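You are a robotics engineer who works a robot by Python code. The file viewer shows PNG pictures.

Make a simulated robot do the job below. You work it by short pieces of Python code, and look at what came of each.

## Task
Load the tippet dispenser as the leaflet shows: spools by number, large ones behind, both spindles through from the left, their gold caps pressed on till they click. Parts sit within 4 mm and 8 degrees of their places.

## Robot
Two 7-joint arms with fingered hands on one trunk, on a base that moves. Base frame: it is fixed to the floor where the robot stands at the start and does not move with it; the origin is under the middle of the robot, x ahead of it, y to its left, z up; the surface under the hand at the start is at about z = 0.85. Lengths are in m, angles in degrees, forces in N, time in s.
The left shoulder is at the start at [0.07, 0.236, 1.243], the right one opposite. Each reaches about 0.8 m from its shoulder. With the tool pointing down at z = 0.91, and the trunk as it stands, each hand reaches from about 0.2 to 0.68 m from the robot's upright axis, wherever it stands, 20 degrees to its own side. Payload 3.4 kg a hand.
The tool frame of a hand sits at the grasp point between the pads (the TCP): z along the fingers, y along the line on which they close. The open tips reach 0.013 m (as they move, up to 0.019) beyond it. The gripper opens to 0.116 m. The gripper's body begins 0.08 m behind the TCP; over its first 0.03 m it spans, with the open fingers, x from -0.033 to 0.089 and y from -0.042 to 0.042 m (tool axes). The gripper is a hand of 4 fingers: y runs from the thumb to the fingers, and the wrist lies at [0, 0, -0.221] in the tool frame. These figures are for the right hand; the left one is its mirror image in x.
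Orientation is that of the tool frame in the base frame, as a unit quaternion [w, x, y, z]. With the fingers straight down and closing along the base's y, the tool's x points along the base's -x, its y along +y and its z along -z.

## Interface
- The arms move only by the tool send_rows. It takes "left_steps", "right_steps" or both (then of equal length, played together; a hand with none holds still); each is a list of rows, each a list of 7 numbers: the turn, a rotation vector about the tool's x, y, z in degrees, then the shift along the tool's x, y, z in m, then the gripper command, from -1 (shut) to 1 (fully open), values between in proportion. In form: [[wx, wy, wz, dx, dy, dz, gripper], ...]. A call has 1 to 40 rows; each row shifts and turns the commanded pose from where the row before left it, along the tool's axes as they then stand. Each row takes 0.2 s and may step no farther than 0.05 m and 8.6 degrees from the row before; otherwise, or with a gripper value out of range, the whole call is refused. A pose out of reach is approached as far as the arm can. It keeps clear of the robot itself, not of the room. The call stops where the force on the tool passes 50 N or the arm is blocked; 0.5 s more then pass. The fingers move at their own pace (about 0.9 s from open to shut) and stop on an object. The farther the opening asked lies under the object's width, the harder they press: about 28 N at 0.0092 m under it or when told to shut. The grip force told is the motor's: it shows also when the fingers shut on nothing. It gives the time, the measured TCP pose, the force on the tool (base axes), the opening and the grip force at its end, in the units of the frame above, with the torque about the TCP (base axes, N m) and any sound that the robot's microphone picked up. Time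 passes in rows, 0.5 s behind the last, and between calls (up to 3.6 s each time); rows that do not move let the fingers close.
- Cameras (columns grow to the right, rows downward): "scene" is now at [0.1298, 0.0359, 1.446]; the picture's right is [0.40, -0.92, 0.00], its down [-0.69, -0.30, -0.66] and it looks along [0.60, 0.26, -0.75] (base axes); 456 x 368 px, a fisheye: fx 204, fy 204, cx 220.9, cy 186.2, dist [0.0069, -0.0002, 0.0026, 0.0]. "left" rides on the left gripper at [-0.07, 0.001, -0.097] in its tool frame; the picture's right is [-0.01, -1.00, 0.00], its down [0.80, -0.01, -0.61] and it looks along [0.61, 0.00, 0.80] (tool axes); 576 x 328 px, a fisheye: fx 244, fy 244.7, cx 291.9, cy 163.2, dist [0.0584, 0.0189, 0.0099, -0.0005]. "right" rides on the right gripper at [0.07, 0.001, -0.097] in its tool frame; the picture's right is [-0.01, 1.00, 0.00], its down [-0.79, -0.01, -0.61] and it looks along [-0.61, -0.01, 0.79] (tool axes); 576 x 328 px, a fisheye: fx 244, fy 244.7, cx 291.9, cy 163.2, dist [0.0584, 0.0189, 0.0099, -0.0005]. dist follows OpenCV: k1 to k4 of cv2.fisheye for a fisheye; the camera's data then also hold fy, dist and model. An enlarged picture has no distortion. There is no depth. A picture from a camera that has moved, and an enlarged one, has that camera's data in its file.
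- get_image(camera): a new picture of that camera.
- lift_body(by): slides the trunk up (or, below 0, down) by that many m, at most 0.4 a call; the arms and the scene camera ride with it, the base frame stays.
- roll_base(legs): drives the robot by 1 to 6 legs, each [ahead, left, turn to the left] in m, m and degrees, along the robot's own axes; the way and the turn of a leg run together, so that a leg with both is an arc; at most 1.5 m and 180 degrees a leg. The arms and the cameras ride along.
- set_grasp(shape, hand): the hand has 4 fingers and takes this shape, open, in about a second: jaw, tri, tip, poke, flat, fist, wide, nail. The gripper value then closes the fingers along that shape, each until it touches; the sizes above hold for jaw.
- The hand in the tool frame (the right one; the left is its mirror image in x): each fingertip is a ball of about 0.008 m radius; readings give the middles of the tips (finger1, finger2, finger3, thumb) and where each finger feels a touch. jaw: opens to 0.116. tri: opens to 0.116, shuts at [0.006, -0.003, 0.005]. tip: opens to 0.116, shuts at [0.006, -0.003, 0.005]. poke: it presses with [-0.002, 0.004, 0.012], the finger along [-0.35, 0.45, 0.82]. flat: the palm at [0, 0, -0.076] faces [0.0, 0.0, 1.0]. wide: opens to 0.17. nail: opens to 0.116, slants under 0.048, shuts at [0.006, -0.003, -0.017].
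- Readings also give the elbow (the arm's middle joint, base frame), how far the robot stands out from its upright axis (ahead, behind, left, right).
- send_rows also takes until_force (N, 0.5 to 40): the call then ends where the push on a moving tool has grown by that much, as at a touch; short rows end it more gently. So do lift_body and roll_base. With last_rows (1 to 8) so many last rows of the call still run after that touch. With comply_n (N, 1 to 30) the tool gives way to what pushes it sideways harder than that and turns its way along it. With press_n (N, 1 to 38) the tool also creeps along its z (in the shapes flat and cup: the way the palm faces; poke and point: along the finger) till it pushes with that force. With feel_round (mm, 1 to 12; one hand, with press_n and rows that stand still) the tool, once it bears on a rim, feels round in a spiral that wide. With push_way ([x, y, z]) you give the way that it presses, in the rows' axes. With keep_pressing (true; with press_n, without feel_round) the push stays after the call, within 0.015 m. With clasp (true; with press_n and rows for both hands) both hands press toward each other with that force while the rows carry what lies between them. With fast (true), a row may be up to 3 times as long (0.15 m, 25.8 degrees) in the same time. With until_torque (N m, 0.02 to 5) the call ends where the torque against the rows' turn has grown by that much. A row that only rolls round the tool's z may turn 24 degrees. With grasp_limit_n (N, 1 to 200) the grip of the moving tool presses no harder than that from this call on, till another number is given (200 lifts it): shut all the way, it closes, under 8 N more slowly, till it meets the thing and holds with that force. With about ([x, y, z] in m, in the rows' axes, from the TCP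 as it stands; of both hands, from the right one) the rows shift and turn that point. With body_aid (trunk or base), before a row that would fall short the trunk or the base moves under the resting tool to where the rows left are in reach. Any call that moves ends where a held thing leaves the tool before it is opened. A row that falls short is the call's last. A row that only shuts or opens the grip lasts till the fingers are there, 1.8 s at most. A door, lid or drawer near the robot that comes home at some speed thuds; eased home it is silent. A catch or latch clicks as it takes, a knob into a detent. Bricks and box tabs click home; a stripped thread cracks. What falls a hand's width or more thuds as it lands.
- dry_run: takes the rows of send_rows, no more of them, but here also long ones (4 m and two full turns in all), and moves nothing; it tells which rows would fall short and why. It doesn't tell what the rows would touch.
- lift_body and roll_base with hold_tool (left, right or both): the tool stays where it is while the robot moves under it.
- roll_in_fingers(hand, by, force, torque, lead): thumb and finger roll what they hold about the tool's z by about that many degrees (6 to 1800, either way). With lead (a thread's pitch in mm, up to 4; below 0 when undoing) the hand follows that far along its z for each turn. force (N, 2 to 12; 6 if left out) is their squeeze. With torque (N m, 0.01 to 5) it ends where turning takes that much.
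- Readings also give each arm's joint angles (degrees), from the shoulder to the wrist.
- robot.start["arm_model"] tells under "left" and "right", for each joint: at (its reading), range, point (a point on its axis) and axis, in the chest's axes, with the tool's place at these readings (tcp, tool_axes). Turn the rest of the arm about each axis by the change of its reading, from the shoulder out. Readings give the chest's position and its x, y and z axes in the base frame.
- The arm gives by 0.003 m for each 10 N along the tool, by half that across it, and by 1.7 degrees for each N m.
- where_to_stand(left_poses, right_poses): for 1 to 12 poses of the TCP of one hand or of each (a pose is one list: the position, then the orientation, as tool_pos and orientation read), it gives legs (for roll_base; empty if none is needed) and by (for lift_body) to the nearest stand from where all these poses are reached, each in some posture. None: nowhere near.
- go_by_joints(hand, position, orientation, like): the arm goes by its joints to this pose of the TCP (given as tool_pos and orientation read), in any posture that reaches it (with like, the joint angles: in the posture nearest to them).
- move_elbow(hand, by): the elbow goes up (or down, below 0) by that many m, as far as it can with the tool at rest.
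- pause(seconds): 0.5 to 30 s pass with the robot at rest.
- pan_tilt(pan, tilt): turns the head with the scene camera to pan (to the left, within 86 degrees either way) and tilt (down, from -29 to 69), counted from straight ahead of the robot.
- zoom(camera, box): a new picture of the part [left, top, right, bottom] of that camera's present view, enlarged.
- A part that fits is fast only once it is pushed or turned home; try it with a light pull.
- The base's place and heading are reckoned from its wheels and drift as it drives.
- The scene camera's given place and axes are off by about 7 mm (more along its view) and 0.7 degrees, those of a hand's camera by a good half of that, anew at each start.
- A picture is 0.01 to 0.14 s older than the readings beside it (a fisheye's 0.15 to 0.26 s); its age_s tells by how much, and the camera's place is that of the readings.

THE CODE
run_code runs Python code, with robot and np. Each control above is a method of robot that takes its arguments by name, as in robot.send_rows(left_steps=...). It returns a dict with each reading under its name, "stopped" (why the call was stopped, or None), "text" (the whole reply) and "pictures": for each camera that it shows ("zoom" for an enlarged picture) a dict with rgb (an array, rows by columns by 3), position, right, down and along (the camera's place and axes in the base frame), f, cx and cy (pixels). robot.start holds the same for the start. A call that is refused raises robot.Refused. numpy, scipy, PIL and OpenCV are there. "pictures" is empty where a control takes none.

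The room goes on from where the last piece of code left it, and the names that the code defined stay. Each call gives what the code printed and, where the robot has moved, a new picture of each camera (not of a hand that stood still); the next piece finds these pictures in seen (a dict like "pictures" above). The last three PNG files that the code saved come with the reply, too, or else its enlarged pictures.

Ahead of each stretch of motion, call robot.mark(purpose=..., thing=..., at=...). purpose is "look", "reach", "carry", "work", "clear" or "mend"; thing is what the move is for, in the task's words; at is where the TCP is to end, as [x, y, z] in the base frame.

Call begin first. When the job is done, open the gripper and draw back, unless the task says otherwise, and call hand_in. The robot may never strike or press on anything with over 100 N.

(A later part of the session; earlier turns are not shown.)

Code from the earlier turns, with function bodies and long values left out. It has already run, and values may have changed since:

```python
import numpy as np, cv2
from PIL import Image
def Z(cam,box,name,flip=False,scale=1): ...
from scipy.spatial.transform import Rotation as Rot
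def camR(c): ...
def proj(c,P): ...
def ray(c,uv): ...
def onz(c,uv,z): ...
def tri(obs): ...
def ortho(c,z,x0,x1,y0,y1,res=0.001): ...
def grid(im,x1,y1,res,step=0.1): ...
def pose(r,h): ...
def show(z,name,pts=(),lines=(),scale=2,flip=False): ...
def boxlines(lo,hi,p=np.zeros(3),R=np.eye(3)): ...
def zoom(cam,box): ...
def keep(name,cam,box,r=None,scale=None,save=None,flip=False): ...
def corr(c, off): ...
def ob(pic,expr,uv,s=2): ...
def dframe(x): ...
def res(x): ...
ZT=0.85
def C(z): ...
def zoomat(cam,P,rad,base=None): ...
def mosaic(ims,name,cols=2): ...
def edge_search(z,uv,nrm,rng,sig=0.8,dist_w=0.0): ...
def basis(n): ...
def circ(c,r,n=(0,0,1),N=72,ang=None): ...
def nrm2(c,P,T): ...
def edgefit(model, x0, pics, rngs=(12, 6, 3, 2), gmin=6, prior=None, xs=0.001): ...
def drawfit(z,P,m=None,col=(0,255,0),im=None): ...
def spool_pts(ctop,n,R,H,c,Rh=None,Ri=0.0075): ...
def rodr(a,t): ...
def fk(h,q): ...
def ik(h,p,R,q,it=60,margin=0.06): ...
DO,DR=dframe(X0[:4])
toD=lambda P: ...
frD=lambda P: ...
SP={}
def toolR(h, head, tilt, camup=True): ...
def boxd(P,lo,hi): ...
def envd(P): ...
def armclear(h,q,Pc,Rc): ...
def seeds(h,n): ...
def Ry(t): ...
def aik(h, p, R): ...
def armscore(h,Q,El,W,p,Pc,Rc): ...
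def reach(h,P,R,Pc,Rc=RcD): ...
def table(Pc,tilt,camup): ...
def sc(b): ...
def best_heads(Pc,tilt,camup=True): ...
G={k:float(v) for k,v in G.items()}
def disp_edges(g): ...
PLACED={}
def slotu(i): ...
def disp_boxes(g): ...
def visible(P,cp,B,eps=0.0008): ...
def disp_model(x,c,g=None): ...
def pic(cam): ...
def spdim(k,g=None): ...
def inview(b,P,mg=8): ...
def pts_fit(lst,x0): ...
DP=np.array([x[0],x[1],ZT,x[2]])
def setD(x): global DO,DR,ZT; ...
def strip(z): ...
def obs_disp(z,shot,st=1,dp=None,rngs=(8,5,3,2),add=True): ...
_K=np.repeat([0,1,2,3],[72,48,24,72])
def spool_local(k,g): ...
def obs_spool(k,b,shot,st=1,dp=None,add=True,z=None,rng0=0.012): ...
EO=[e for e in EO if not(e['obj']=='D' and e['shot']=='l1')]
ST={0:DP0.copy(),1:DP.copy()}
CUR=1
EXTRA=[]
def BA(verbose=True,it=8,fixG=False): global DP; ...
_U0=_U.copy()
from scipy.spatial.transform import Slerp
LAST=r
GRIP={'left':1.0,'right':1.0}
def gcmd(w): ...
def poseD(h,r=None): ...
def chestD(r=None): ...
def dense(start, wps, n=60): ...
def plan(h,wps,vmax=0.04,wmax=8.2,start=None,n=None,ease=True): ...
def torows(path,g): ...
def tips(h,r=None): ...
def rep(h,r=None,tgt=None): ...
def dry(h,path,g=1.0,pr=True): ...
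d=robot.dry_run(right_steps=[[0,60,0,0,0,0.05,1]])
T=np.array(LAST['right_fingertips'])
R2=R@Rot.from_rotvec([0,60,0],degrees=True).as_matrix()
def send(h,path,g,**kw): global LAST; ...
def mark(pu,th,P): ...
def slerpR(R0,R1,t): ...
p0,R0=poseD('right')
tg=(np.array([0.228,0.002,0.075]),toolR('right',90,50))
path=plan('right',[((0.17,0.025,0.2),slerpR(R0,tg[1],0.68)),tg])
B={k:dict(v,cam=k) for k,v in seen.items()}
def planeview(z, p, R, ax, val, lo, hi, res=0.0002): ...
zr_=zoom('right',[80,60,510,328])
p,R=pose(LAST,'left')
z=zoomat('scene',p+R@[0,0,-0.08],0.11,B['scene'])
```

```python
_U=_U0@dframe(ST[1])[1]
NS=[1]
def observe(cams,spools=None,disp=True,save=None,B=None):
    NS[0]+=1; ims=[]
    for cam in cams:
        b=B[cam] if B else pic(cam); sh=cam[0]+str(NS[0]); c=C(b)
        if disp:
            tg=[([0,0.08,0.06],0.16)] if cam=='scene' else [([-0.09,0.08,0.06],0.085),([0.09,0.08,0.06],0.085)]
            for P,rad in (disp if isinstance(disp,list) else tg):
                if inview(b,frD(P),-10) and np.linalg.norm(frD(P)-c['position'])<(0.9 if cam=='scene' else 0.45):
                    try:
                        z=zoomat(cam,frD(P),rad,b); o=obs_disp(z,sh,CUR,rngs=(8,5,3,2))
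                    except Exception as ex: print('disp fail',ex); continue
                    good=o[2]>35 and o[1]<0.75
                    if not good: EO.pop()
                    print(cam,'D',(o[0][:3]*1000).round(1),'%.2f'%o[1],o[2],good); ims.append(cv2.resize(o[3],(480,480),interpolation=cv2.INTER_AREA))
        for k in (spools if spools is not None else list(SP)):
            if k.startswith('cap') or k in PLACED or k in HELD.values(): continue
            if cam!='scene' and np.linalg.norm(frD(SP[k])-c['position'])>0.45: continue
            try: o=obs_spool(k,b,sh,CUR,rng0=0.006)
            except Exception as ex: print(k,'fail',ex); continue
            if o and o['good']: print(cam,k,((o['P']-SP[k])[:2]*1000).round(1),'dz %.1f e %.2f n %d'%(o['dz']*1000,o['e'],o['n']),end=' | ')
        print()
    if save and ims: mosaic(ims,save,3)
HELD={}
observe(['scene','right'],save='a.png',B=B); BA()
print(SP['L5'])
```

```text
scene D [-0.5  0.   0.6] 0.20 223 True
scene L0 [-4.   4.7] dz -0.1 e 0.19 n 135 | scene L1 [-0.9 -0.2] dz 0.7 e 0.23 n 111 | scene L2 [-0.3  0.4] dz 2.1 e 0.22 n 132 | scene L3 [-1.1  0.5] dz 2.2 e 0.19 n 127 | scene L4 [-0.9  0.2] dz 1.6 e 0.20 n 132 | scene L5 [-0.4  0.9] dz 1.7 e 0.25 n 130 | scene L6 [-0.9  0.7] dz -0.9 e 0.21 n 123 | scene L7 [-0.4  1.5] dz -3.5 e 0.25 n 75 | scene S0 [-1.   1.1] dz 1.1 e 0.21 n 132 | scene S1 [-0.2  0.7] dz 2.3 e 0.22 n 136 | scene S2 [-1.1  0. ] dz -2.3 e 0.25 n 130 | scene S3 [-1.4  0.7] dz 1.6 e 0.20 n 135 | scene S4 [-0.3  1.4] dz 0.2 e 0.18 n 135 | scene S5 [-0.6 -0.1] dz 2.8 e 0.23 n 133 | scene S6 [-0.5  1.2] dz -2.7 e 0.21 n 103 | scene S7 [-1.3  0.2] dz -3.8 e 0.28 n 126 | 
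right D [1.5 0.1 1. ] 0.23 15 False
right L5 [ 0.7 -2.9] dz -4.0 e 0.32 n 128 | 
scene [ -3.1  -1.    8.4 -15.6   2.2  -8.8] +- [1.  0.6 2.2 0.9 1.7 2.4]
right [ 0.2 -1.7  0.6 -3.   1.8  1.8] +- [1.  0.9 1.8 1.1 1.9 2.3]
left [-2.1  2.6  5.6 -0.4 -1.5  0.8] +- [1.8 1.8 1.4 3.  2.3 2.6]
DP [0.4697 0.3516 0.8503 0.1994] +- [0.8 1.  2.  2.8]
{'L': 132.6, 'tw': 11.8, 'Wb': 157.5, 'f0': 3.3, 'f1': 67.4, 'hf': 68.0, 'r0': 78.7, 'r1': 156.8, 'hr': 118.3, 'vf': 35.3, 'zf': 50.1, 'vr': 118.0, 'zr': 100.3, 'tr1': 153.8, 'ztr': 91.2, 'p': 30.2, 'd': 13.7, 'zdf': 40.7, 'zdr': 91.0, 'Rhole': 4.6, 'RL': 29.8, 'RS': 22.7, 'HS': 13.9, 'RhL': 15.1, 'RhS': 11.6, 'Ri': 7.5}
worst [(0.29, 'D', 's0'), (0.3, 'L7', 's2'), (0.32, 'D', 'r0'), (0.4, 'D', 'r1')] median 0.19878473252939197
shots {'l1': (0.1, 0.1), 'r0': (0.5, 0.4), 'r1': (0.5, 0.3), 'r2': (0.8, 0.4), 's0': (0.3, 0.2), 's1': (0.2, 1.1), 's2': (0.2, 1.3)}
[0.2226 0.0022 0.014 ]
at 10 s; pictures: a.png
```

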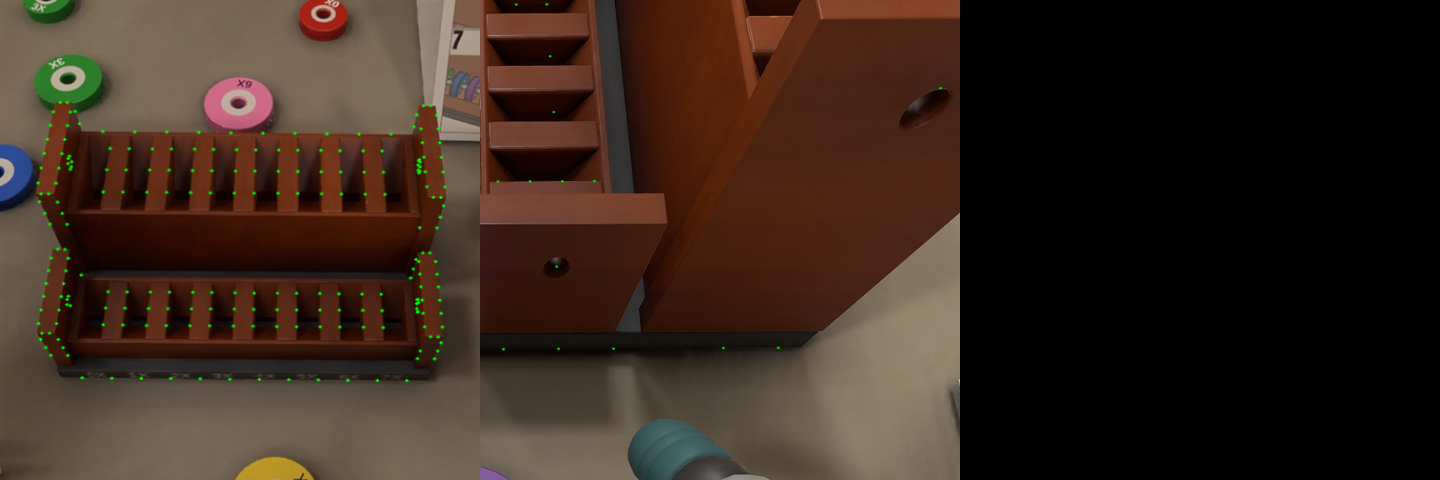

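```python
def obs_disp(z,shot,st=1,dp=None,rngs=None,add=True,mm=0.005):
    dp=DP if dp is None else dp
    o,Rd=dframe(dp); cen=np.array([0,0.08,0.06]); c=C(z); H,W=z['rgb'].shape[:2]
    P0,T0=disp_edges(G); Pw=o+P0@Rd.T; m0=visible(P0,(c['position']-o)@Rd,disp_boxes(G))
    m0&=((Pw-c['position'])@c['along'])>0.02
    uv=proj(c,Pw); m0&=(uv[:,0]>5)&(uv[:,0]<W-5)&(uv[:,1]>5)&(uv[:,1]<H-5)
    if m0.sum()<12: return np.zeros(6),9,0,z['rgb']
    def mod(x,c):
        R=Rot.from_rotvec(x[3:]*10).as_matrix(); return o+((P0-cen)@R.T+cen+x[:3])@Rd.T,T0@R.T@Rd.T,m0
    pxmm=np.median(np.linalg.norm(proj(c,Pw[m0]+c['right']*0.001)-uv[m0],axis=1))
    g=cv2.GaussianBlur(z['rgb'].astype(np.float32),(0,0),max(1.0,0.5*pxmm)); gx=cv2.Sobel(g,cv2.CV_32F,1,0); gy=cv2.Sobel(g,cv2.CV_32F,0,1)
    u0,n=nrm2(c,Pw[m0],(T0@Rd.T)[m0]); J=np.stack([(proj(c,Pw[m0]+Rd[:,i]*1e-4)-u0)/1e-4 for i in range(3)],-1)
    a=np.arange(-mm,mm+1e-6,0.0007); D=np.stack(np.meshgrid(a,a,a),-1).reshape(-1,3)
    U=u0[None]+np.einsum('pij,dj->dpi',J,D); X=np.clip(np.round(U[...,0]).astype(int),0,W-1); Y=np.clip(np.round(U[...,1]).astype(int),0,H-1)
    S=np.sqrt(np.linalg.norm(gx[Y,X]*n[:,0,None]+gy[Y,X]*n[:,1,None],axis=-1)).sum(-1)*(1-0.03*(D**2).sum(1)/mm**2)
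    x0=np.r_[D[S.argmax()],0,0,0]; k=max(1,pxmm/2)
    x,e,n,obs=edgefit(mod,x0,[z],(4*k,3*k,2*k,2*k),gmin=3,prior=lambda x:np.r_[x[:3]/0.004,x[3:]/0.001])
    c,q,nn,ok=obs[0]; r=((proj(c,mod(x,c)[0])-q)*nn).sum(1); ok=ok&(np.abs(r)<1.8*k)
    if add: EO.append(dict(c=strip(z),obj='D',idx=np.where(ok)[0],q=q[ok],n=nn[ok],shot=shot,st=st))
    return x,e/k,int(ok.sum()),drawfit(z,mod(x,c)[0],ok)
z=zoomat('right',frD([0.12,0.07,0.05]),0.075,B['right']); o=obs_disp(z,'r2'); print(o[:3])
z2=zoomat('left',frD([-0.06,0.02,0.05]),0.06,B['left']); o2=obs_disp(z2,'l2'); print(o2[:3])
mosaic([o[3],o2[3]],'a.png')
BA(); print(SP['L5'])
```

```text
(array([-0.0031,  0.0016, -0.0025, -0.0001,  0.0004,  0.0001]), np.float64(0.22194243634256777), 49)
(array([ 0.0008,  0.0011,  0.0004,  0.0006, -0.0004,  0.0007]), np.float64(0.1982467361658438), 64)
scene [ -3.1  -1.2   8.5 -15.7   2.5  -8.5] +- [0.9 0.6 2.2 0.9 1.6 2.1]
right [ 0.2 -1.5  0.6 -2.6  1.5  1.9] +- [1.  0.9 1.8 0.9 1.6 2. ]
left [-1.8  2.6  5.  -1.2 -3.6  0.1] +- [1.7 1.8 1.3 2.  1.9 2.2]
DP [0.4697 0.3516 0.8506 0.1991] +- [0.8 1.  1.9 2.5]
{'L': 132.6, 'tw': 11.8, 'Wb': 157.5, 'f0': 3.3, 'f1': 67.4, 'hf': 68.0, 'r0': 78.6, 'r1': 156.8, 'hr': 118.3, 'vf': 35.3, 'zf': 50.1, 'vr': 117.9, 'zr': 100.3, 'tr1': 153.7, 'ztr': 91.1, 'p': 30.2, 'd': 13.7, 'zdf': 40.6, 'zdr': 91.0, 'Rhole': 4.6, 'RL': 29.7, 'RS': 22.7, 'HS': 13.9, 'RhL': 15.1, 'RhS': 11.6, 'Ri': 7.5}
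worst [(0.31, 'L7', 's2'), (0.33, 'D', 'r0'), (0.36, 'D', 'l2'), (0.4, 'D', 'r1')] median 0.20152396837236347
shots {'l1': (0.1, 0.8), 'l2': (0.1, 1.0), 'r0': (0.5, 0.5), 'r1': (0.4, 0.3), 'r2': (0.7, 0.5), 's0': (0.3, 0.2), 's1': (0.2, 1.1), 's2': (0.1, 1.3)}
[0.2225 0.0022 0.014 ]
at 10 s; pictures: a.png
```

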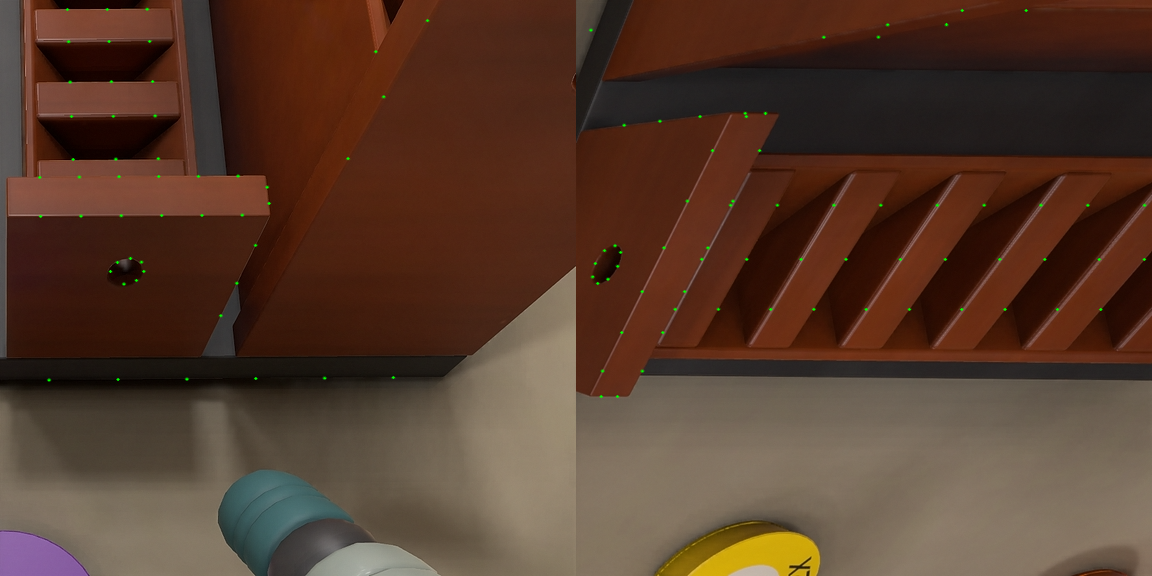

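```python
def tipA(h): return np.array([-0.0192 if h=='right' else 0.0192,0,0.0055])
def hd(head): a=np.radians(head); return np.array([-np.sin(a),np.cos(a),0])
def pickpose(h,k,head,a,off,zt):
    R=toolR(h,head,a); A=np.r_[SP[k][:2],zt]-off*hd(head); return A-R@tipA(h),R
tg=pickpose('right','L5',90,70,0.006,0.015)
path=plan('right',[tg],vmax=0.015,wmax=6)
print(reach('right',*tg,*chestD()))
if dry('right',path):
    mark('reach','large purple spool 5X',pickpose('right','L5',90,70,0.006,0.0095)[0])
    send('right',path,GRIP['right']); print(tips('right'))
```

```text
(np.float64(1.0), array([-0.0849,  1.2309, -0.4462,  1.8303,  2.4454, -1.0597, -0.2646]), np.float64(0.055642876426669284), np.float64(23.8866479508734))
dry right 5 rows: every row is in reach
right P[0.2267 0.0032 0.0337] open 0.0790 grip 0.1 F[-0.9  0.4  0.1] err mm [-0.5  1.  -1.2] deg [-0.15 -0.19 -0.41]
   q [33.9, 80.1, -72.7, 105.2, 157.5, -54.0, -27.7] elbow [ 0.539 -0.226  0.288] stopped None t 11.2 []
[[ 0.2149  0.0502  0.0497]
 [ 0.2285  0.0504  0.0137]
 [ 0.228  -0.0432  0.0139]
 [ 0.2143 -0.0444  0.0492]]
at 11 s; pictures: scene, right
```

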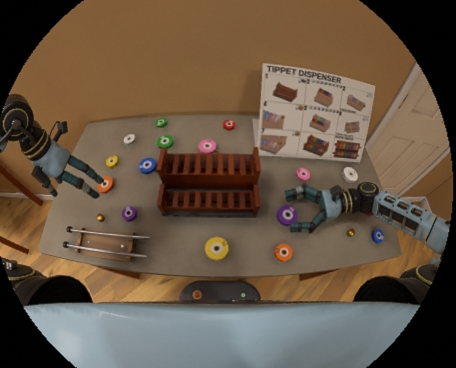

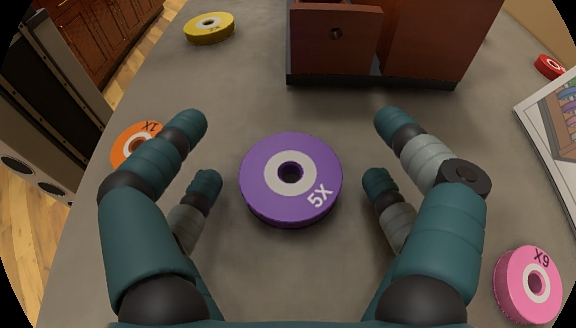

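```python
B={k:dict(v,cam=k) for k,v in seen.items()}
observe(['scene'],spools=['L5','S1','S6','L2'],B=B)
observe(['right'],spools=['L5','S6','L2'],disp=[([0.12,0.07,0.05],0.075)],B=B); BA(); print(SP['L5'],tips('right'))
z=zoomat('scene',frD([0.28,0,0.03]),0.11,B['scene']); show(z,'a.png')
p,R=poseD('right')
path=[(p+[0,0,-0.001*i],R) for i in range(10)]
send('right',path,GRIP['right'],until_force=2.0); print(tips('right'))
```

```text
scene D [-0.6  0.2  0.5] 0.21 223 True
scene L5 [-0.4  0.6] dz 1.1 e 0.25 n 134 | scene S1 [-0.2  0.5] dz 2.4 e 0.24 n 135 | scene S6 [-0.3  0.9] dz -4.1 e 0.28 n 134 | scene L2 [-0.3  0.3] dz 1.9 e 0.18 n 131 | 
right D [ 0.6  1.1 -0.6] 0.20 70 True
right L5 [0.9 1. ] dz -1.5 e 0.39 n 125 | right S6 [ 0.6 -0.3] dz -1.3 e 0.23 n 121 | right L2 [2.2 2. ] dz -1.1 e 0.25 n 134 | 
scene [ -3.7  -0.8  10.1 -15.7   3.1  -7.9] +- [0.7 0.5 1.9 0.8 0.9 1.2]
right [ 0.5 -2.   1.9 -2.9  1.   1.8] +- [0.8 0.8 1.2 0.7 0.8 1.2]
left [-2.1  1.3  5.6 -0.8 -4.   0.3] +- [1.5 1.3 1.  2.  1.5 1.4]
DP [0.4703 0.3522 0.8492 0.1987] +- [0.6 0.8 1.2 1.2]
{'L': 132.5, 'tw': 11.8, 'Wb': 157.5, 'f0': 3.3, 'f1': 67.3, 'hf': 68.1, 'r0': 78.6, 'r1': 156.7, 'hr': 118.4, 'vf': 35.3, 'zf': 50.2, 'vr': 117.9, 'zr': 100.4, 'tr1': 153.6, 'ztr': 91.2, 'p': 30.2, 'd': 13.7, 'zdf': 40.8, 'zdr': 91.1, 'Rhole': 4.6, 'RL': 29.7, 'RS': 22.7, 'HS': 13.9, 'RhL': 15.1, 'RhS': 11.6, 'Ri': 7.5}
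worst [(0.33, 'D', 'r0'), (0.4, 'D', 'r4'), (0.41, 'D', 'r1'), (0.42, 'D', 'l2')] median 0.21018585993196864
shots {'l1': (0.1, 0.8), 'l2': (0.1, 1.0), 'r0': (0.6, 0.8), 'r1': (0.7, 0.6), 'r2': (0.7, 0.3), 'r4': (0.6, 1.2), 's0': (0.4, 0.4), 's1': (0.1, 1.5), 's2': (0.1, 0.9), 's3': (0.3, 0.8)}
[0.2225 0.0022 0.014 ] [[ 0.2154  0.0497  0.0511]
 [ 0.2289  0.0499  0.0151]
 [ 0.2285 -0.0437  0.0153]
 [ 0.2148 -0.0449  0.0506]]
right P[0.2282 0.0023 0.0274] open 0.0792 grip 0.1 F[0.2 0.7 0.2] err mm [ 1.1 -0.3  1.3] deg [-0.01  0.11  0.11]
   q [33.2, 79.1, -72.9, 103.8, 157.5, -54.3, -28.8] elbow [ 0.536 -0.225  0.286] stopped None t 13.4 [('right_touch', [None, [-0.0257, 0.0469, 0.0083], None, None])]
[[ 0.2164  0.0493  0.0434]
 [ 0.2299  0.0496  0.0074]
 [ 0.2296 -0.044   0.0076]
 [ 0.216  -0.0453  0.0429]]
at 13 s; pictures: scene, right, a.png
```

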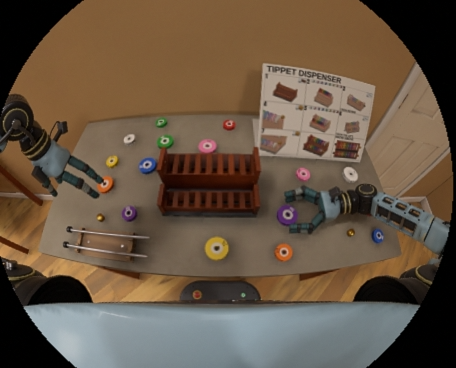

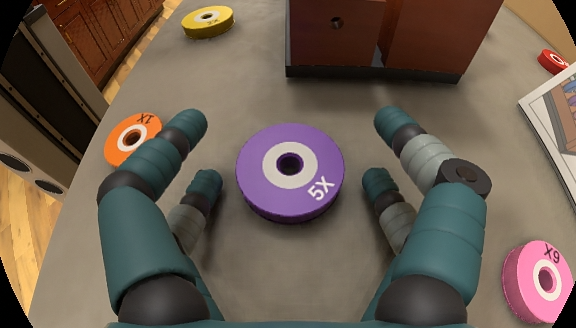

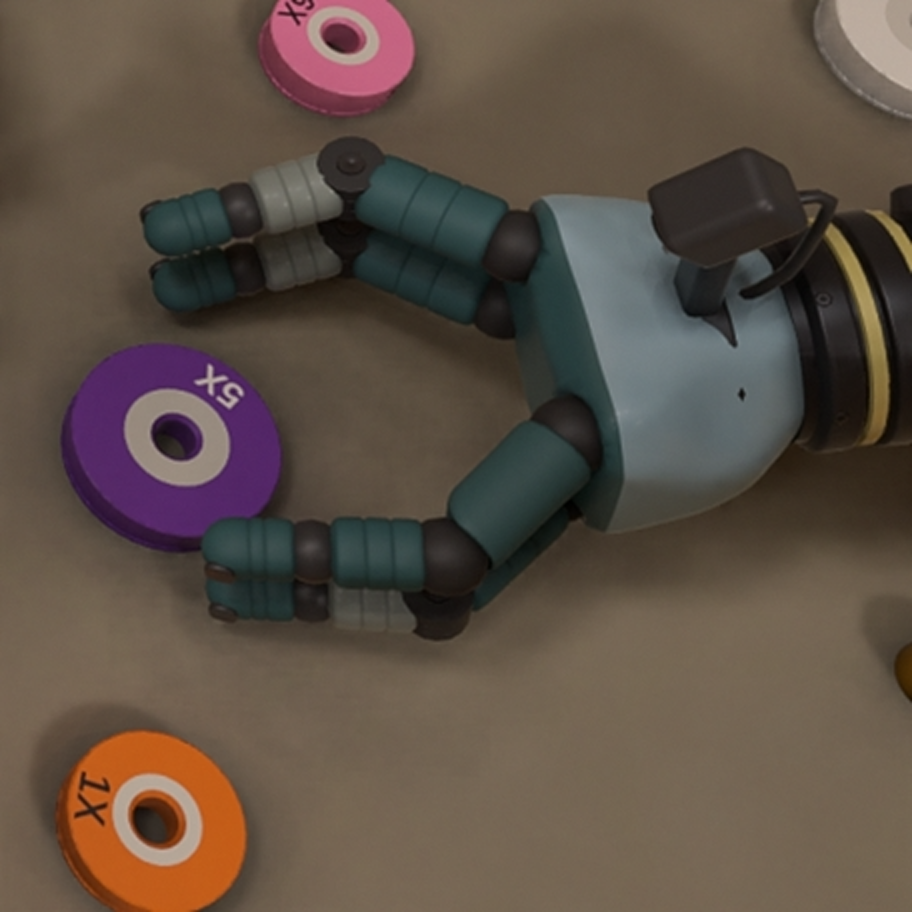

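```python
ZTOUCH=ZT+0.0003
EXTRA.append(lambda o,s,g:[(s[1][2]-ZTOUCH)/0.0006])
p,R=poseD('right')
path=[(p,R),(p+[0.0003*0,0,0.003],R),(p+[0,0,0.003],R)]
send('right',path,[gcmd(0.07),gcmd(0.054)]); print(np.array(LAST['right_fingertips'])); print(tips('right'))
```

```text
right P[0.2273 0.0028 0.0306] open 0.0542 grip 0.1 F[-0.2  0.1  0.6] err mm [-0.9  0.5  0.2] deg [-0.09 -0.04  0.15]
   q [33.3, 79.5, -72.7, 104.3, 157.5, -54.2, -28.4] elbow [ 0.535 -0.226  0.287] stopped None t 14.4 []
[[ 0.019   0.0341  0.004 ]
 [-0.0186  0.0351  0.0035]
 [-0.0193 -0.035   0.0045]
 [ 0.0184 -0.0345  0.0037]]
[[ 0.2171  0.037   0.047 ]
 [ 0.2305  0.0378  0.0118]
 [ 0.2296 -0.0323  0.0111]
 [ 0.2174 -0.0316  0.0468]]
at 14 s; pictures: scene, right
```

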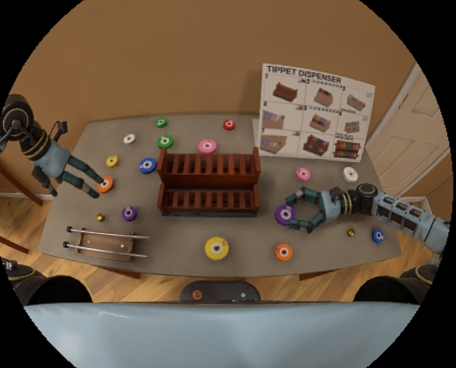

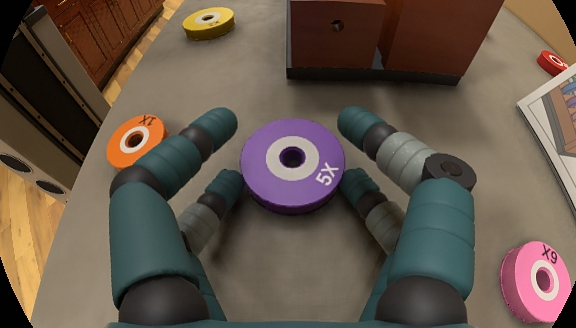

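```python
B={k:dict(v,cam=k) for k,v in seen.items()}
def spool_now(k,cam,b=None,rng0=0.015):
    return obs_spool(k,b or pic(cam),'x',CUR,add=False,rng0=rng0)
o=spool_now('L5','right',B['right']); print(o['P'],o['e'],o['n'],o['dz'])
o2=spool_now('L5','scene',B['scene']); print(o2['P'],o2['e'],o2['n'])
z=zoomat('scene',frD([0.25,0,0.02]),0.07,B['scene']); show(z,'a.png',[frD(t) for t in tips('right')])
z=zoom('right',[190,90,400,260]); z['cam']='right'; show(C(z),'b.png',[frD(t) for t in tips('right')])
print(LAST['text'])
```

```text
[0.2168 0.0026 0.0139] 0.3940917712474088 127 -0.0004075812435440085
[0.2165 0.0034 0.0139] 0.26489412738428963 132
clock: 14.4
left_tool_pos: [0.3945, 0.6488, 1.0395]
left_orientation: [0.0, -0.099, 0.995, -0.002]
left_force: [0.1, 1.1, -0.2]
left_torque: [0.02, 0.0, 0.01]
left_opening: 0.1158
left_grip_force: 0.0
left_shape: jaw
left_fingertips: [[-0.0193, 0.0654, 0.0047], [0.0192, 0.0662, 0.005], [0.019, -0.0656, 0.0045], [-0.0191, -0.0658, 0.0049]]
left_joint angles: [22.4, 106.4, -13.8, 132.5, -72.5, 86.6, -53.2]
left_elbow: [0.1061, 0.7536, 1.2695]
right_tool_pos: [0.5179, 0.1299, 0.8798]
right_orientation: [-0.444, 0.521, 0.633, 0.362]
right_force: [0.1, 0.2, 0.6]
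right_torque: [0.02, 0.02, 0.0]
right_opening: 0.0542
right_grip_force: 0.1
right_shape: tip
right_fingertips: [[0.019, 0.0341, 0.004], [-0.0186, 0.0351, 0.0035], [-0.0193, -0.035, 0.0045], [0.0184, -0.0345, 0.0037]]
right_joint angles: [33.3, 79.5, -72.7, 104.3, 157.5, -54.2, -28.4]
right_elbow: [0.3545, -0.2167, 1.1361]
right joints allow a turn about the tool's z of: [200.0, -150.0]
trunk travel left (down, up): [-0.7, 0.24]
robot x, y, heading: [0.1383, 0.2486, 11.1]
stands out: [0.425, 0.263, 0.574, 0.563]
chest position: [0.1399, 0.2496, 1.1947]
chest axes: [[0.9801, 0.1985, -0.0015], [-0.1985, 0.9801, 0.0], [0.0014, 0.0003, 1.0]]
head pan, tilt: [0.1, 58.1]
at 14 s; pictures: a.png, b.png
```

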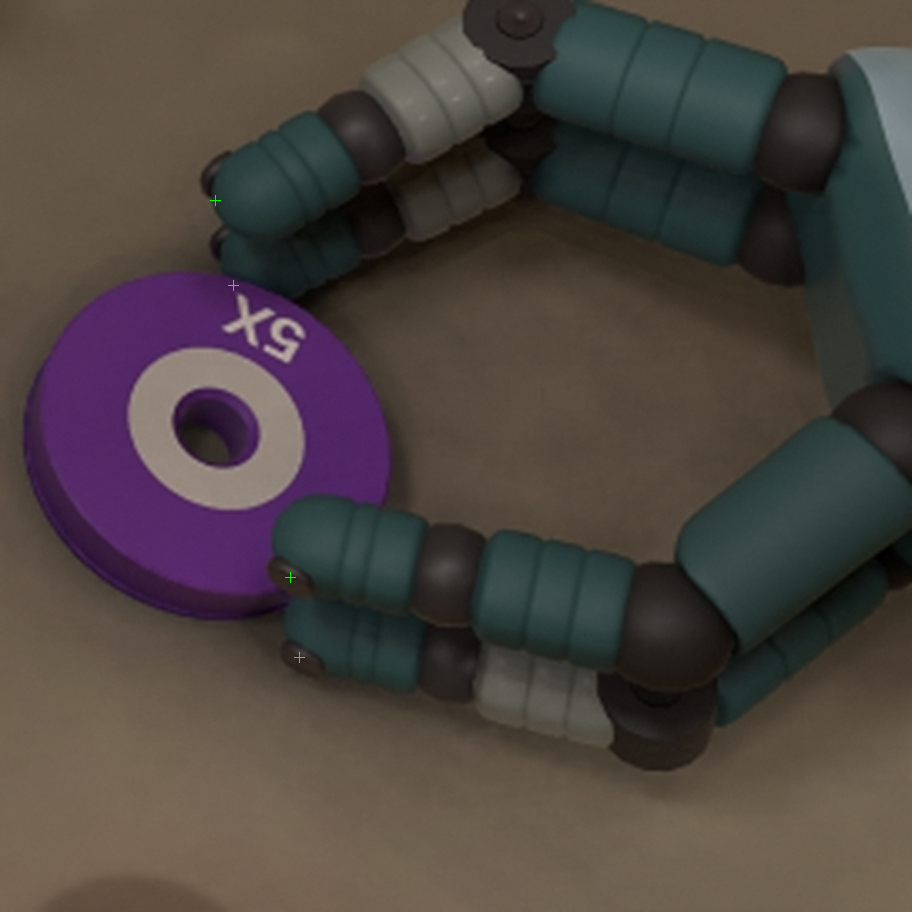

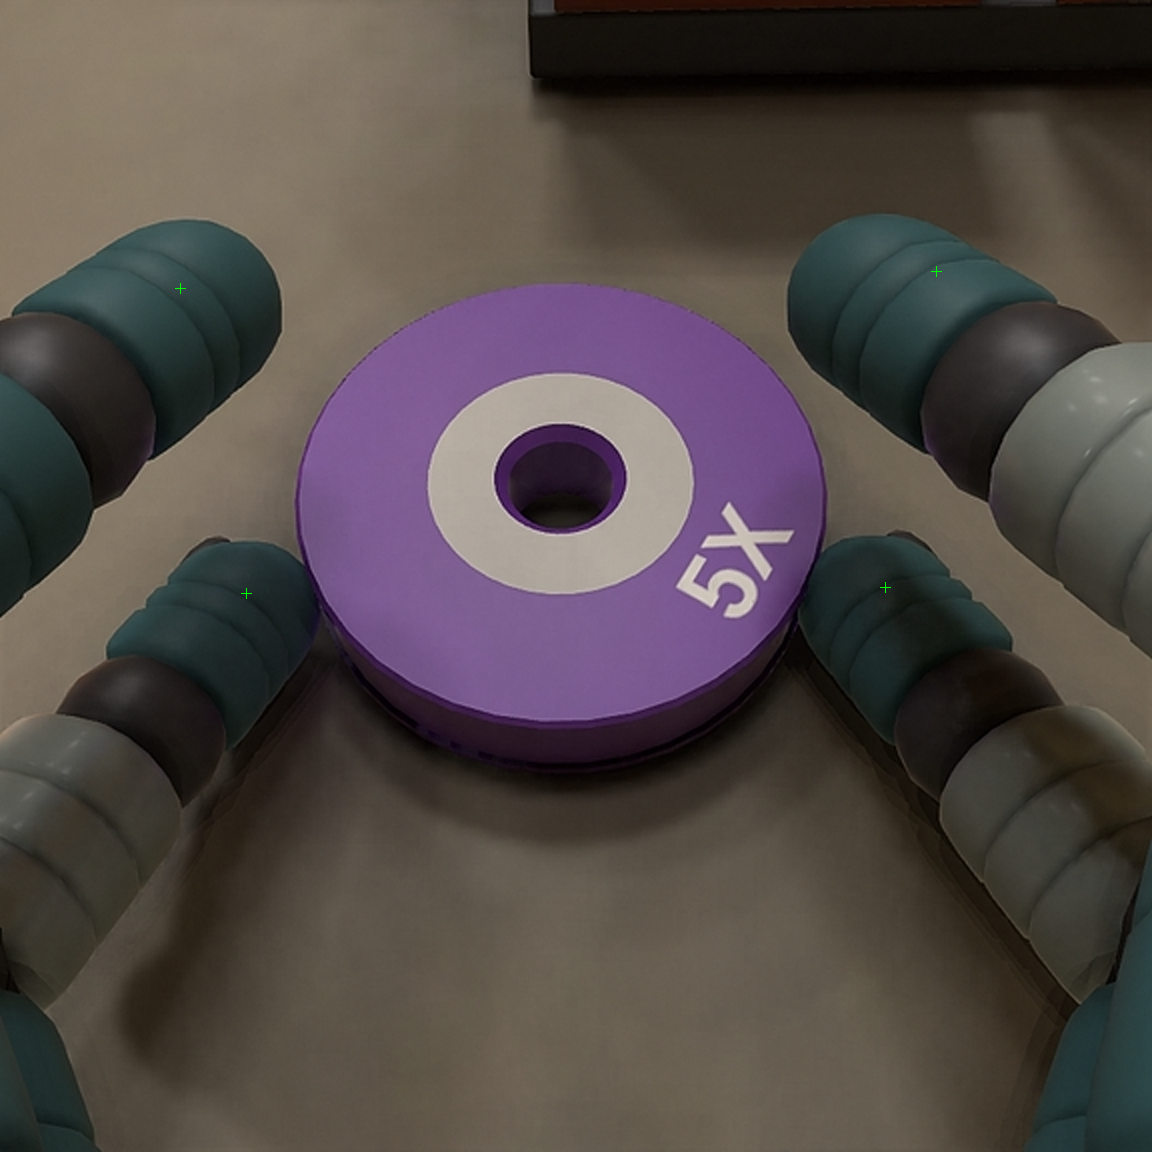

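```python
SP['L5'][:2]=[0.2167,0.0028]
for e in EO:
    if e['obj']=='L5': e['obj']='L5old'
SP['L5old']=np.array([0.2225,0.0022,0.014]); PLACED['x']=1; del PLACED['x']
def tipA(h): return np.array([-0.019 if h=='right' else 0.019,0,0.0042])
mark('mend','large purple spool 5X',pickpose('right','L5',90,70,0.0,0.0095)[0])
p,R=poseD('right'); tg=pickpose('right','L5',90,70,0.0,0.0095)
print(p,tg[0])
path=[(p,R),(p,R),((p+tg[0])/2,R),(tg[0],R),(tg[0],R)]
send('right',path,gcmd(0.068)); print(tips('right'))
o=spool_now('L5','right'); print(o['P'],o['e'],o['n'],o['dz'])
```

```text
[0.2273 0.0028 0.0306] [0.2141 0.0028 0.0288]
right P[0.2147 0.0028 0.0283] open 0.0670 grip 0.0 F[-0.  -1.1 -0.1] err mm [ 0.6 -0.  -0.5] deg [ 0.06 -0.07 -0.04]
   q [33.2, 78.3, -72.8, 105.4, 156.5, -52.2, -27.4] elbow [ 0.535 -0.221  0.279] stopped None t 15.8 []
[[ 0.2035  0.044   0.0449]
 [ 0.2173  0.0442  0.0085]
 [ 0.2168 -0.0388  0.0093]
 [ 0.2036 -0.0393  0.045 ]]
[0.2163 0.0029 0.0139] 0.3686820877459728 127 -0.00016464379527303397
at 16 s; pictures: scene, right, 129_zoom.png
```

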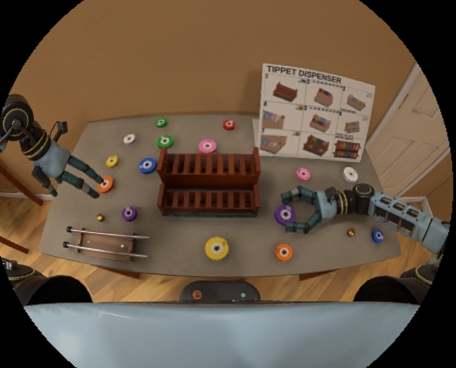

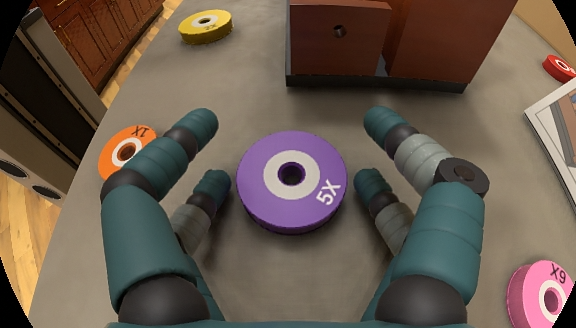

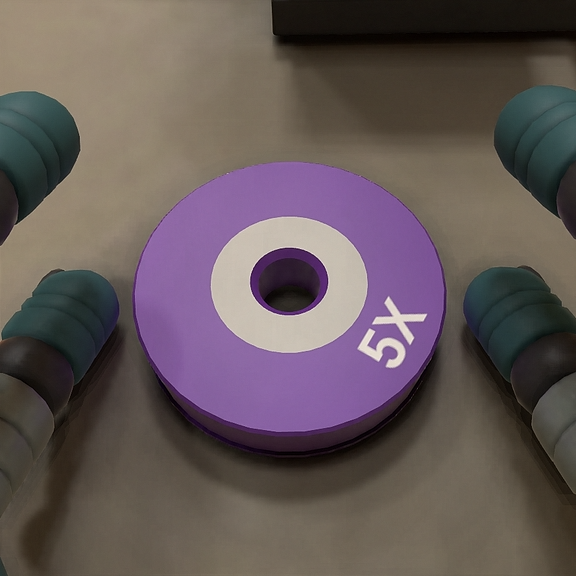

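```python
p,R=poseD('right'); d=np.array([-0.0012,0,0.0005])
send('right',[(p,R),(p+d,R),(p+d,R)],[gcmd(0.063),gcmd(0.055)]); print(np.array(LAST['right_fingertips'])); print(tips('right'))
o=spool_now('L5','right'); print(o['P'],o['e'],o['n'],o['dz']); Image.fromarray(o['im']).save('a.png')
```

```text
right P[0.2141 0.0015 0.0287] open 0.0547 grip 0.1 F[ 0.3  0.3 -0.9] err mm [ 0.5 -1.3 -0.1] deg [-0.06  0.07  0.04]
   q [33.3, 78.3, -72.8, 105.6, 156.4, -52.0, -27.2] elbow [ 0.533 -0.222  0.283] stopped None t 16.9 [('right_touch', [None, [-0.018, 0.03, 0.0074], [-0.0182, -0.0287, 0.0072], None])]
[[ 0.0191  0.034   0.0033]
 [-0.0192  0.0375  0.0052]
 [-0.0193 -0.0356  0.0057]
 [ 0.0192 -0.0352  0.0041]]
[[ 0.2045  0.0356  0.0454]
 [ 0.2159  0.0389  0.0088]
 [ 0.2153 -0.0342  0.0088]
 [ 0.2035 -0.0336  0.0455]]
[0.2149 0.002  0.0139] 0.3808563837806378 125 -0.0010425873842667688
at 17 s; pictures: scene, right, a.png
```

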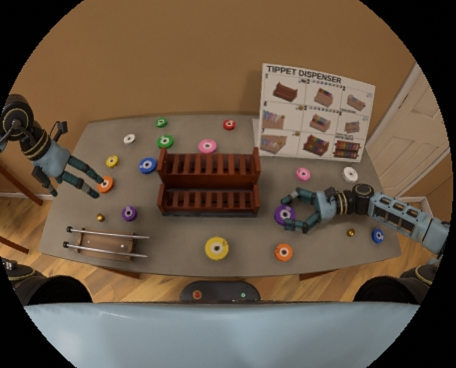

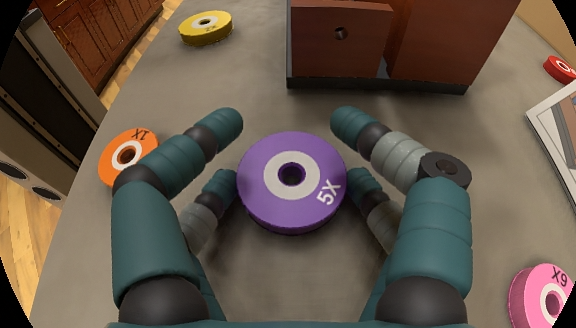

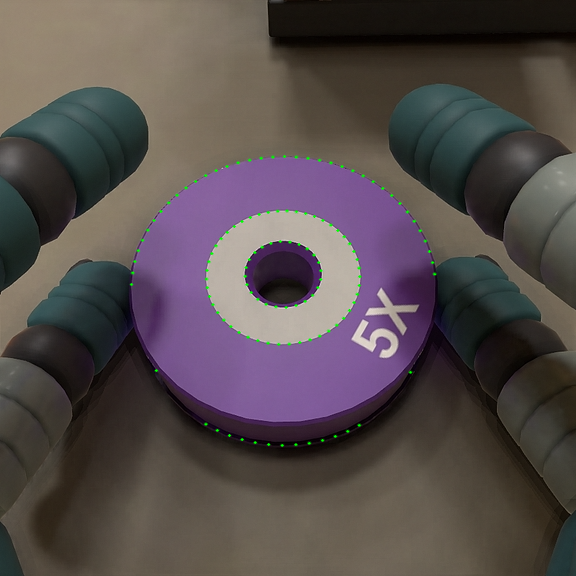

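```python
INH={}
def held_fit(h,k,init=None,b=None,save=None,cam=None):
    # spool pose in tool frame: centre (mid-plane) and top normal
    p,R=pose(LAST,h); b=b or pic(cam or h); c0,n0=init or INH[h]; Rr,Rh=spdim(k); H=G['HS']
    z=zoomat(b['cam'],p+R@c0,Rr*1.5,b); c=C(z); a1,a2=np.array([0,1.,0]),np.cross(n0,[0,1.,0]); a2/=np.linalg.norm(a2)
    sgn=1 if (c['position']-(p+R@c0))@(R@n0)>0 else -1
    def get(x):
        n=n0+(a1*x[3]+a2*x[4])*30; n/=np.linalg.norm(n); return c0+x[:3],n
    m=spool_pts(p+R@(c0+sgn*n0*H/2),R@n0*sgn,Rr,H,c,Rh,G['Ri'])[2]
    e1,e2=basis(R@n0*sgn)
    def mod(x,c):
        cc,n=get(x); n=R@n*sgn; u1=e1-n*(e1@n); u1/=np.linalg.norm(u1); u2=np.cross(n,u1)
        t=np.concatenate([np.linspace(0,2*np.pi,N,endpoint=False) for N in (72,48,24,72)]); rad=np.array([Rr,Rh,G['Ri'],Rr])[_K]
        P=p+R@cc+n*np.where(_K==3,-H/2,H/2)[:,None]+rad[:,None]*(np.cos(t)[:,None]*u1+np.sin(t)[:,None]*u2)
        return P,-np.sin(t)[:,None]*u1+np.cos(t)[:,None]*u2,m
    best=None
    for d0 in [np.zeros(5)]+[np.r_[a2*s,0,0] for s in (-0.003,0.003)]+[np.r_[0,0,0,0,s] for s in (-0.006,0.006)]:
        x,e,nn,obs=edgefit(mod,d0,[z],(20,12,7,4,3),gmin=3,prior=lambda x:x/0.01)
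        cq,q,n_,ok=obs[0]; r_=((proj(cq,mod(x,cq)[0])-q)*n_).sum(1); ok=ok&(np.abs(r_)<1.3)
        if best is None or ok.sum()>best[0]: best=(ok.sum(),x,e,ok)
        if ok.sum()>115: break
    nn,x,e,ok=best; cc,n=get(x)
    if save: Image.fromarray(drawfit(z,mod(x,c)[0],ok)).save(save)
    print('held',k,'c',(cc*1000).round(1),'n',n.round(3),'a %.1f side %.1f'%(np.degrees(np.arctan2(abs(n[0]),-n[2])),np.degrees(np.arcsin(n[1]))),'e %.2f n %d'%(e,nn))
    return cc,n
p,R=poseD('right'); INH['right']=(R.T@(np.r_[o['P'][:2],0.007]-p),R.T@[0,0,1.]); print(INH['right'])
held_fit('right','L5')
mark('carry','large purple spool 5X',[slotu(5),0.118,0.11])
HELD['right']='L5'
path=plan('right',[(p+[0.0,0,0.03],R)],vmax=0.012)
send('right',path,GRIP['right']); print(np.array(LAST['right_fingertips']))
INH['right']=held_fit('right','L5',save='a.png')
```

```text
(array([-0.0207,  0.0006,  0.0067]), array([ 0.939 , -0.0044, -0.3438]))
held L5 c [-21.7   0.6   7.8] n [ 0.938 -0.001 -0.347] a 69.7 side -0.1 e 0.54 n 115
right P[0.2137 0.0024 0.0583] open 0.0549 grip 0.1 F[ 0.4  0.1 -0.6] err mm [-0.3  0.9 -0.4] deg [ 0.04 -0.   -0.22]
   q [34.7, 81.8, -71.0, 110.0, 156.4, -52.0, -23.6] elbow [ 0.535 -0.231  0.299] stopped None t 18.4 [('right_touch', [None, [-0.0178, 0.0301, 0.0065], [-0.0183, -0.0304, 0.0058], None])]
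[[ 0.0187  0.0351  0.0046]
 [-0.019   0.035   0.0039]
 [-0.0195 -0.0356  0.0035]
 [ 0.0192 -0.0352  0.0041]]
held L5 c [-22.   -0.6   5.9] n [ 0.947  0.002 -0.322] a 71.2 side 0.1 e 0.31 n 126
at 18 s; pictures: scene, right, a.png
```

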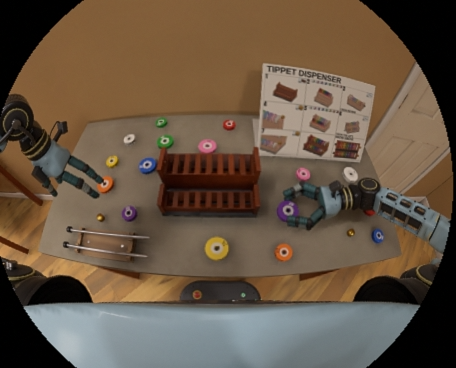

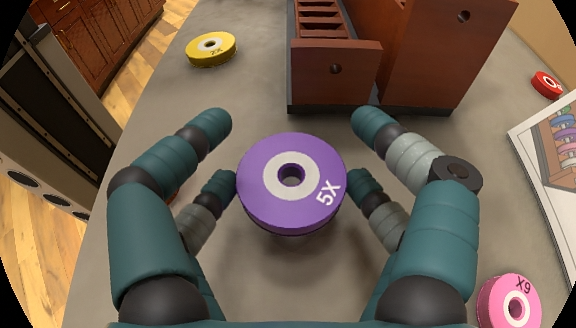

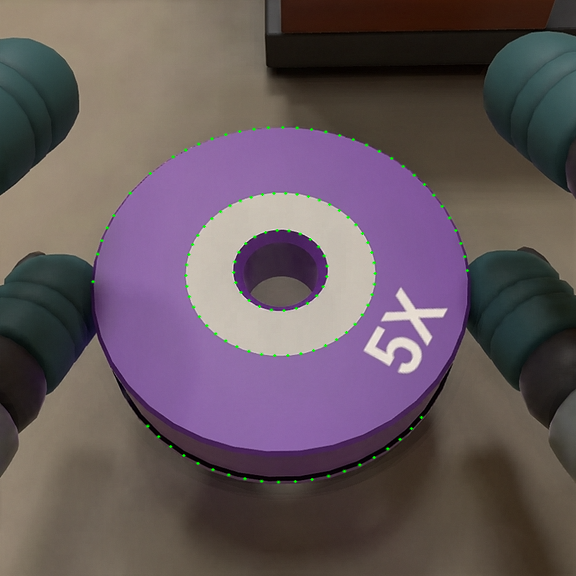

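```python
def placepose(h,cen,lean,phi=0.0,inh=None):
    # lean=+1: wrist to the right (top normal of the spool points to +u); phi: lean of the hand toward the robot, degrees
    c,n=inh or INH[h]; zt=np.array([0,0,1.]); dn=zt-n*(zt@n); dn/=np.linalg.norm(dn)
    ph=np.radians(phi); dW=np.array([0,np.sin(ph),-np.cos(ph)]); nW=np.array([lean,0,0.])
    R=np.stack([nW,dW,np.cross(nW,dW)],1)@np.stack([n,dn,np.cross(n,dn)],1).T
    return np.array(cen,float)-R@c,R
def fingerpts(h,w):
    # spheres (centre, radius) in tool frame for opening w
    sg=1 if h=='right' else -1; yt=w/2+0.0078; yk=np.interp(w,[0.0,0.042,0.055,0.079,0.116],[0.040,0.048,0.050,0.052,0.058]); P=[];Rr=[]
    for x in (-0.019,0.019):
        for s in (-1,1):
            for t in np.linspace(0,1,7): P.append([x,s*(yt+(yk-yt)*t),0.004-0.05*t]); Rr.append(0.0078+0.003*t)
            for t in (0.33,0.66,1): P.append([x,s*(yk+(0.027-yk)*t),-0.046-0.038*t]); Rr.append(0.0115)
    for x in (-0.02,0.02):
        for y in (-0.03,0,0.03):
            for z in (-0.095,-0.115): P.append([x,y,z]); Rr.append(0.014)
    for z in (-0.14,-0.165): P.append([0,0,z]); Rr.append(0.036)
    P.append([0,0,-0.221]); Rr.append(0.056)
    P+= [[sg*0.076,0,-0.112],[sg*0.05,0,-0.116]]; Rr+=[0.019,0.01]
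    for z in (-0.1,-0.122): P.append([-sg*0.04,0,z]); Rr.append(0.0125)
    return np.array(P),np.array(Rr)
def cyld(P,c,ax,R,H):
    d=P-np.array(c); a=d[...,ax]; r=np.sqrt(np.maximum((d**2).sum(-1)-a**2,0))
    dr=r-R; da=np.abs(a)-H/2
    return np.where((dr>0)&(da>0),np.hypot(dr,da),np.maximum(dr,da))
SPIN={}   # spindles lying on the rest or put in
def obstacles(P,skip=()):
    o={'table':np.where((P[...,1]>-0.17)&(P[...,0]<0.66)&(P[...,0]>-0.6),P[...,2],1.0),'wall':0.45-P[...,1]}
    Bx=disp_boxes(G)[:7]; o['disp']=np.min([boxd(P,lo,hi) for lo,hi in Bx],0)
    o['leaf']=np.maximum(boxd(P,(0.145,0.21,0),(0.61,0.46,0.31)),(0.21-P[...,1])*0.94+P[...,2]*0.33)
    o['rest']=boxd(P,(-0.46,-0.15,0),(-0.15,-0.06,0.045))
    for k in SP:
        if k in skip or k in HELD.values() or k.endswith('old'): continue
        if k.startswith('cap'):
            if k not in PLACED: o[k]=cyld(P,np.r_[SP[k][:2],0.011],2,0.012,0.022)
        elif k in PLACED: o[k]=cyld(P,(slotu(int(k[1])),)+((G['vr'],G['zr']) if k[0]=='L' else (G['vf'],G['zf'])),0,spdim(k)[0],0.014)
        else: o[k]=cyld(P,np.r_[SP[k][:2],0.007],2,spdim(k)[0],0.014)
    return o
def clear(h,path,w,skip=(),held=None,n=3,sub=3):
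    Pt,Rr=fingerpts(h,w)
    if held:
        c,nn=INH[h]; a,_=circ(c,spdim(held)[0]-0.006,nn,16); Pt=np.vstack([Pt,a]); Rr=np.r_[Rr,np.full(16,0.007)]
    Ps=[]
    for (p0,R0),(p1,R1) in zip(path[:-1],path[1:]):
        for t in np.arange(1,sub+1)/sub: Ps.append((p0+Pt@R0.T)*(1-t)+(p1+Pt@R1.T)*t)
    if len(path)==1: Ps=[path[0][0]+Pt@path[0][1].T]
    o=obstacles(np.array(Ps),skip); out=[]
    for k,d in o.items():
        d=d-Rr; i=np.unravel_index(d.argmin(),d.shape); out.append((round(float(d.min())*1000,1),k,'row %d'%(i[0]//sub+1),'pt %d'%i[1]))
    return sorted(out)[:n]
hov=placepose('right',[slotu(5),G['vr'],G['zr']+0.032],-1)
print(hov[0],reach('right',*hov,*chestD()))
p,R=poseD('right')
path=plan('right',[(np.array([0.19,0.04,0.15]),slerpR(R,hov[1],0.4)),(hov[0]+[0.03,-0.01,0.045],slerpR(R,hov[1],0.88)),hov],vmax=0.03,wmax=7)
print(clear('right',path,0.055,held='L5'))
if dry('right',path):
    send('right',path,GRIP['right']); print(np.array(LAST['right_fingertips']))
    INH['right']=held_fit('right','L5',save='a.png')
```

```text
[0.0225 0.1184 0.1309] (np.float64(0.9091890804415919), array([ 1.7821, -0.0841, -1.8645,  1.195 ,  1.7731, -1.6746,  1.2203]), np.float64(0.06077155628601487), np.float64(18.183781608831836))
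[(10.4, 'disp', 'row 15', 'pt 71'), (31.9, 'table', 'row 1', 'pt 71'), (52.4, 'S1', 'row 1', 'pt 0')]
dry right 15 rows: every row is in reach
right P[0.0229 0.1179 0.1314] open 0.0546 grip 0.1 F[ 0.3 -0.1 -0.7] err mm [ 0.4 -0.5  0.5] deg [-0.09 -0.03  0.17]
   q [94.3, -1.6, -95.6, 71.1, 90.3, -103.7, 71.7] elbow [ 0.235 -0.002  0.358] stopped None t 22.7 [('right_touch', [None, [-0.0174, 0.0304, 0.0066], [-0.0178, -0.0297, 0.0066], None])]
[[ 0.0187  0.0351  0.0046]
 [-0.0185  0.0364  0.0046]
 [-0.0189 -0.0343  0.0048]
 [ 0.0192 -0.0352  0.0041]]
held L5 c [-20.8   0.9   9.1] n [ 0.941  0.005 -0.337] a 70.3 side 0.3 e 0.23 n 126
at 23 s; pictures: scene, right, a.png
```

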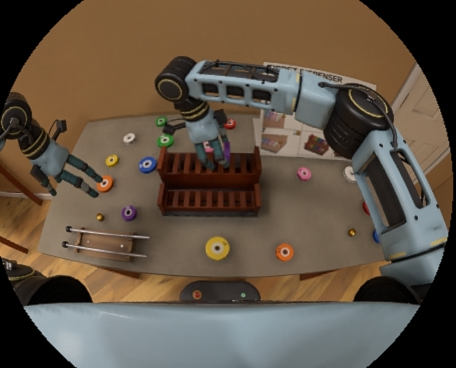

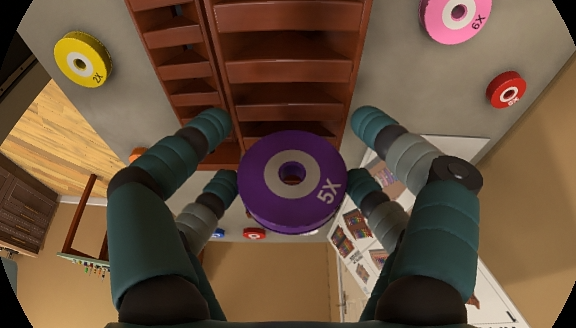

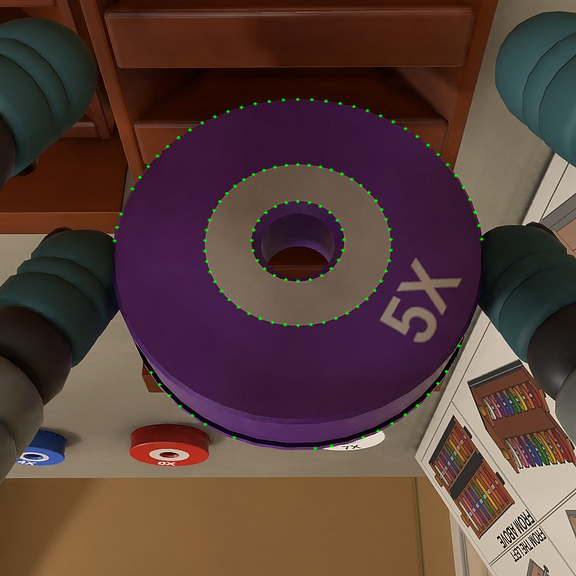

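```python
B={k:dict(v,cam=k) for k,v in seen.items()}
INH['right']=held_fit('right','L5')
p,R=poseD('right'); print('spool at',p+R@INH['right'][0],R@INH['right'][1],'slot',slotu(5),G['vr'],G['zr'])
z=zoom('right',[130,0,400,150]); z['cam']='right'; o=obs_disp(z,'r5',add=False); print(o[:3]); Image.fromarray(o[3]).resize((1000,1000)).save('a.png')
z=zoomat('scene',frD([slotu(5),0.118,0.11]),0.055,B['scene'])
cW=p+R@INH['right'][0]; nW=R@INH['right'][1]
Pm=np.vstack([circ(frD(cW+s*nW*0.007),G['RL'],DR@nW,48)[0] for s in (-1,1)])
P,T,m=disp_model(DP,C(z)); im=drawfit(z,P,m); im=drawfit(z,Pm,col=(255,255,0),im=im); Image.fromarray(im).resize((912,912),Image.BICUBIC).save('b.png')
print(robot.get_image(camera='right')['text'][:100])
```

```text
held L5 c [-20.8   0.9   9.1] n [ 0.941  0.004 -0.338] a 70.2 side 0.2 e 0.23 n 124
spool at [0.0455 0.119  0.1296] [-0.9999 -0.001   0.0166] slot 0.04522759607638999 0.11786975695648666 0.10038622393883345
(array([ 0.0018,  0.    , -0.    , -0.    , -0.0001, -0.0005]), np.float64(0.31823150133922906), 86)
taken
at 23 s; pictures: a.png, b.png
```

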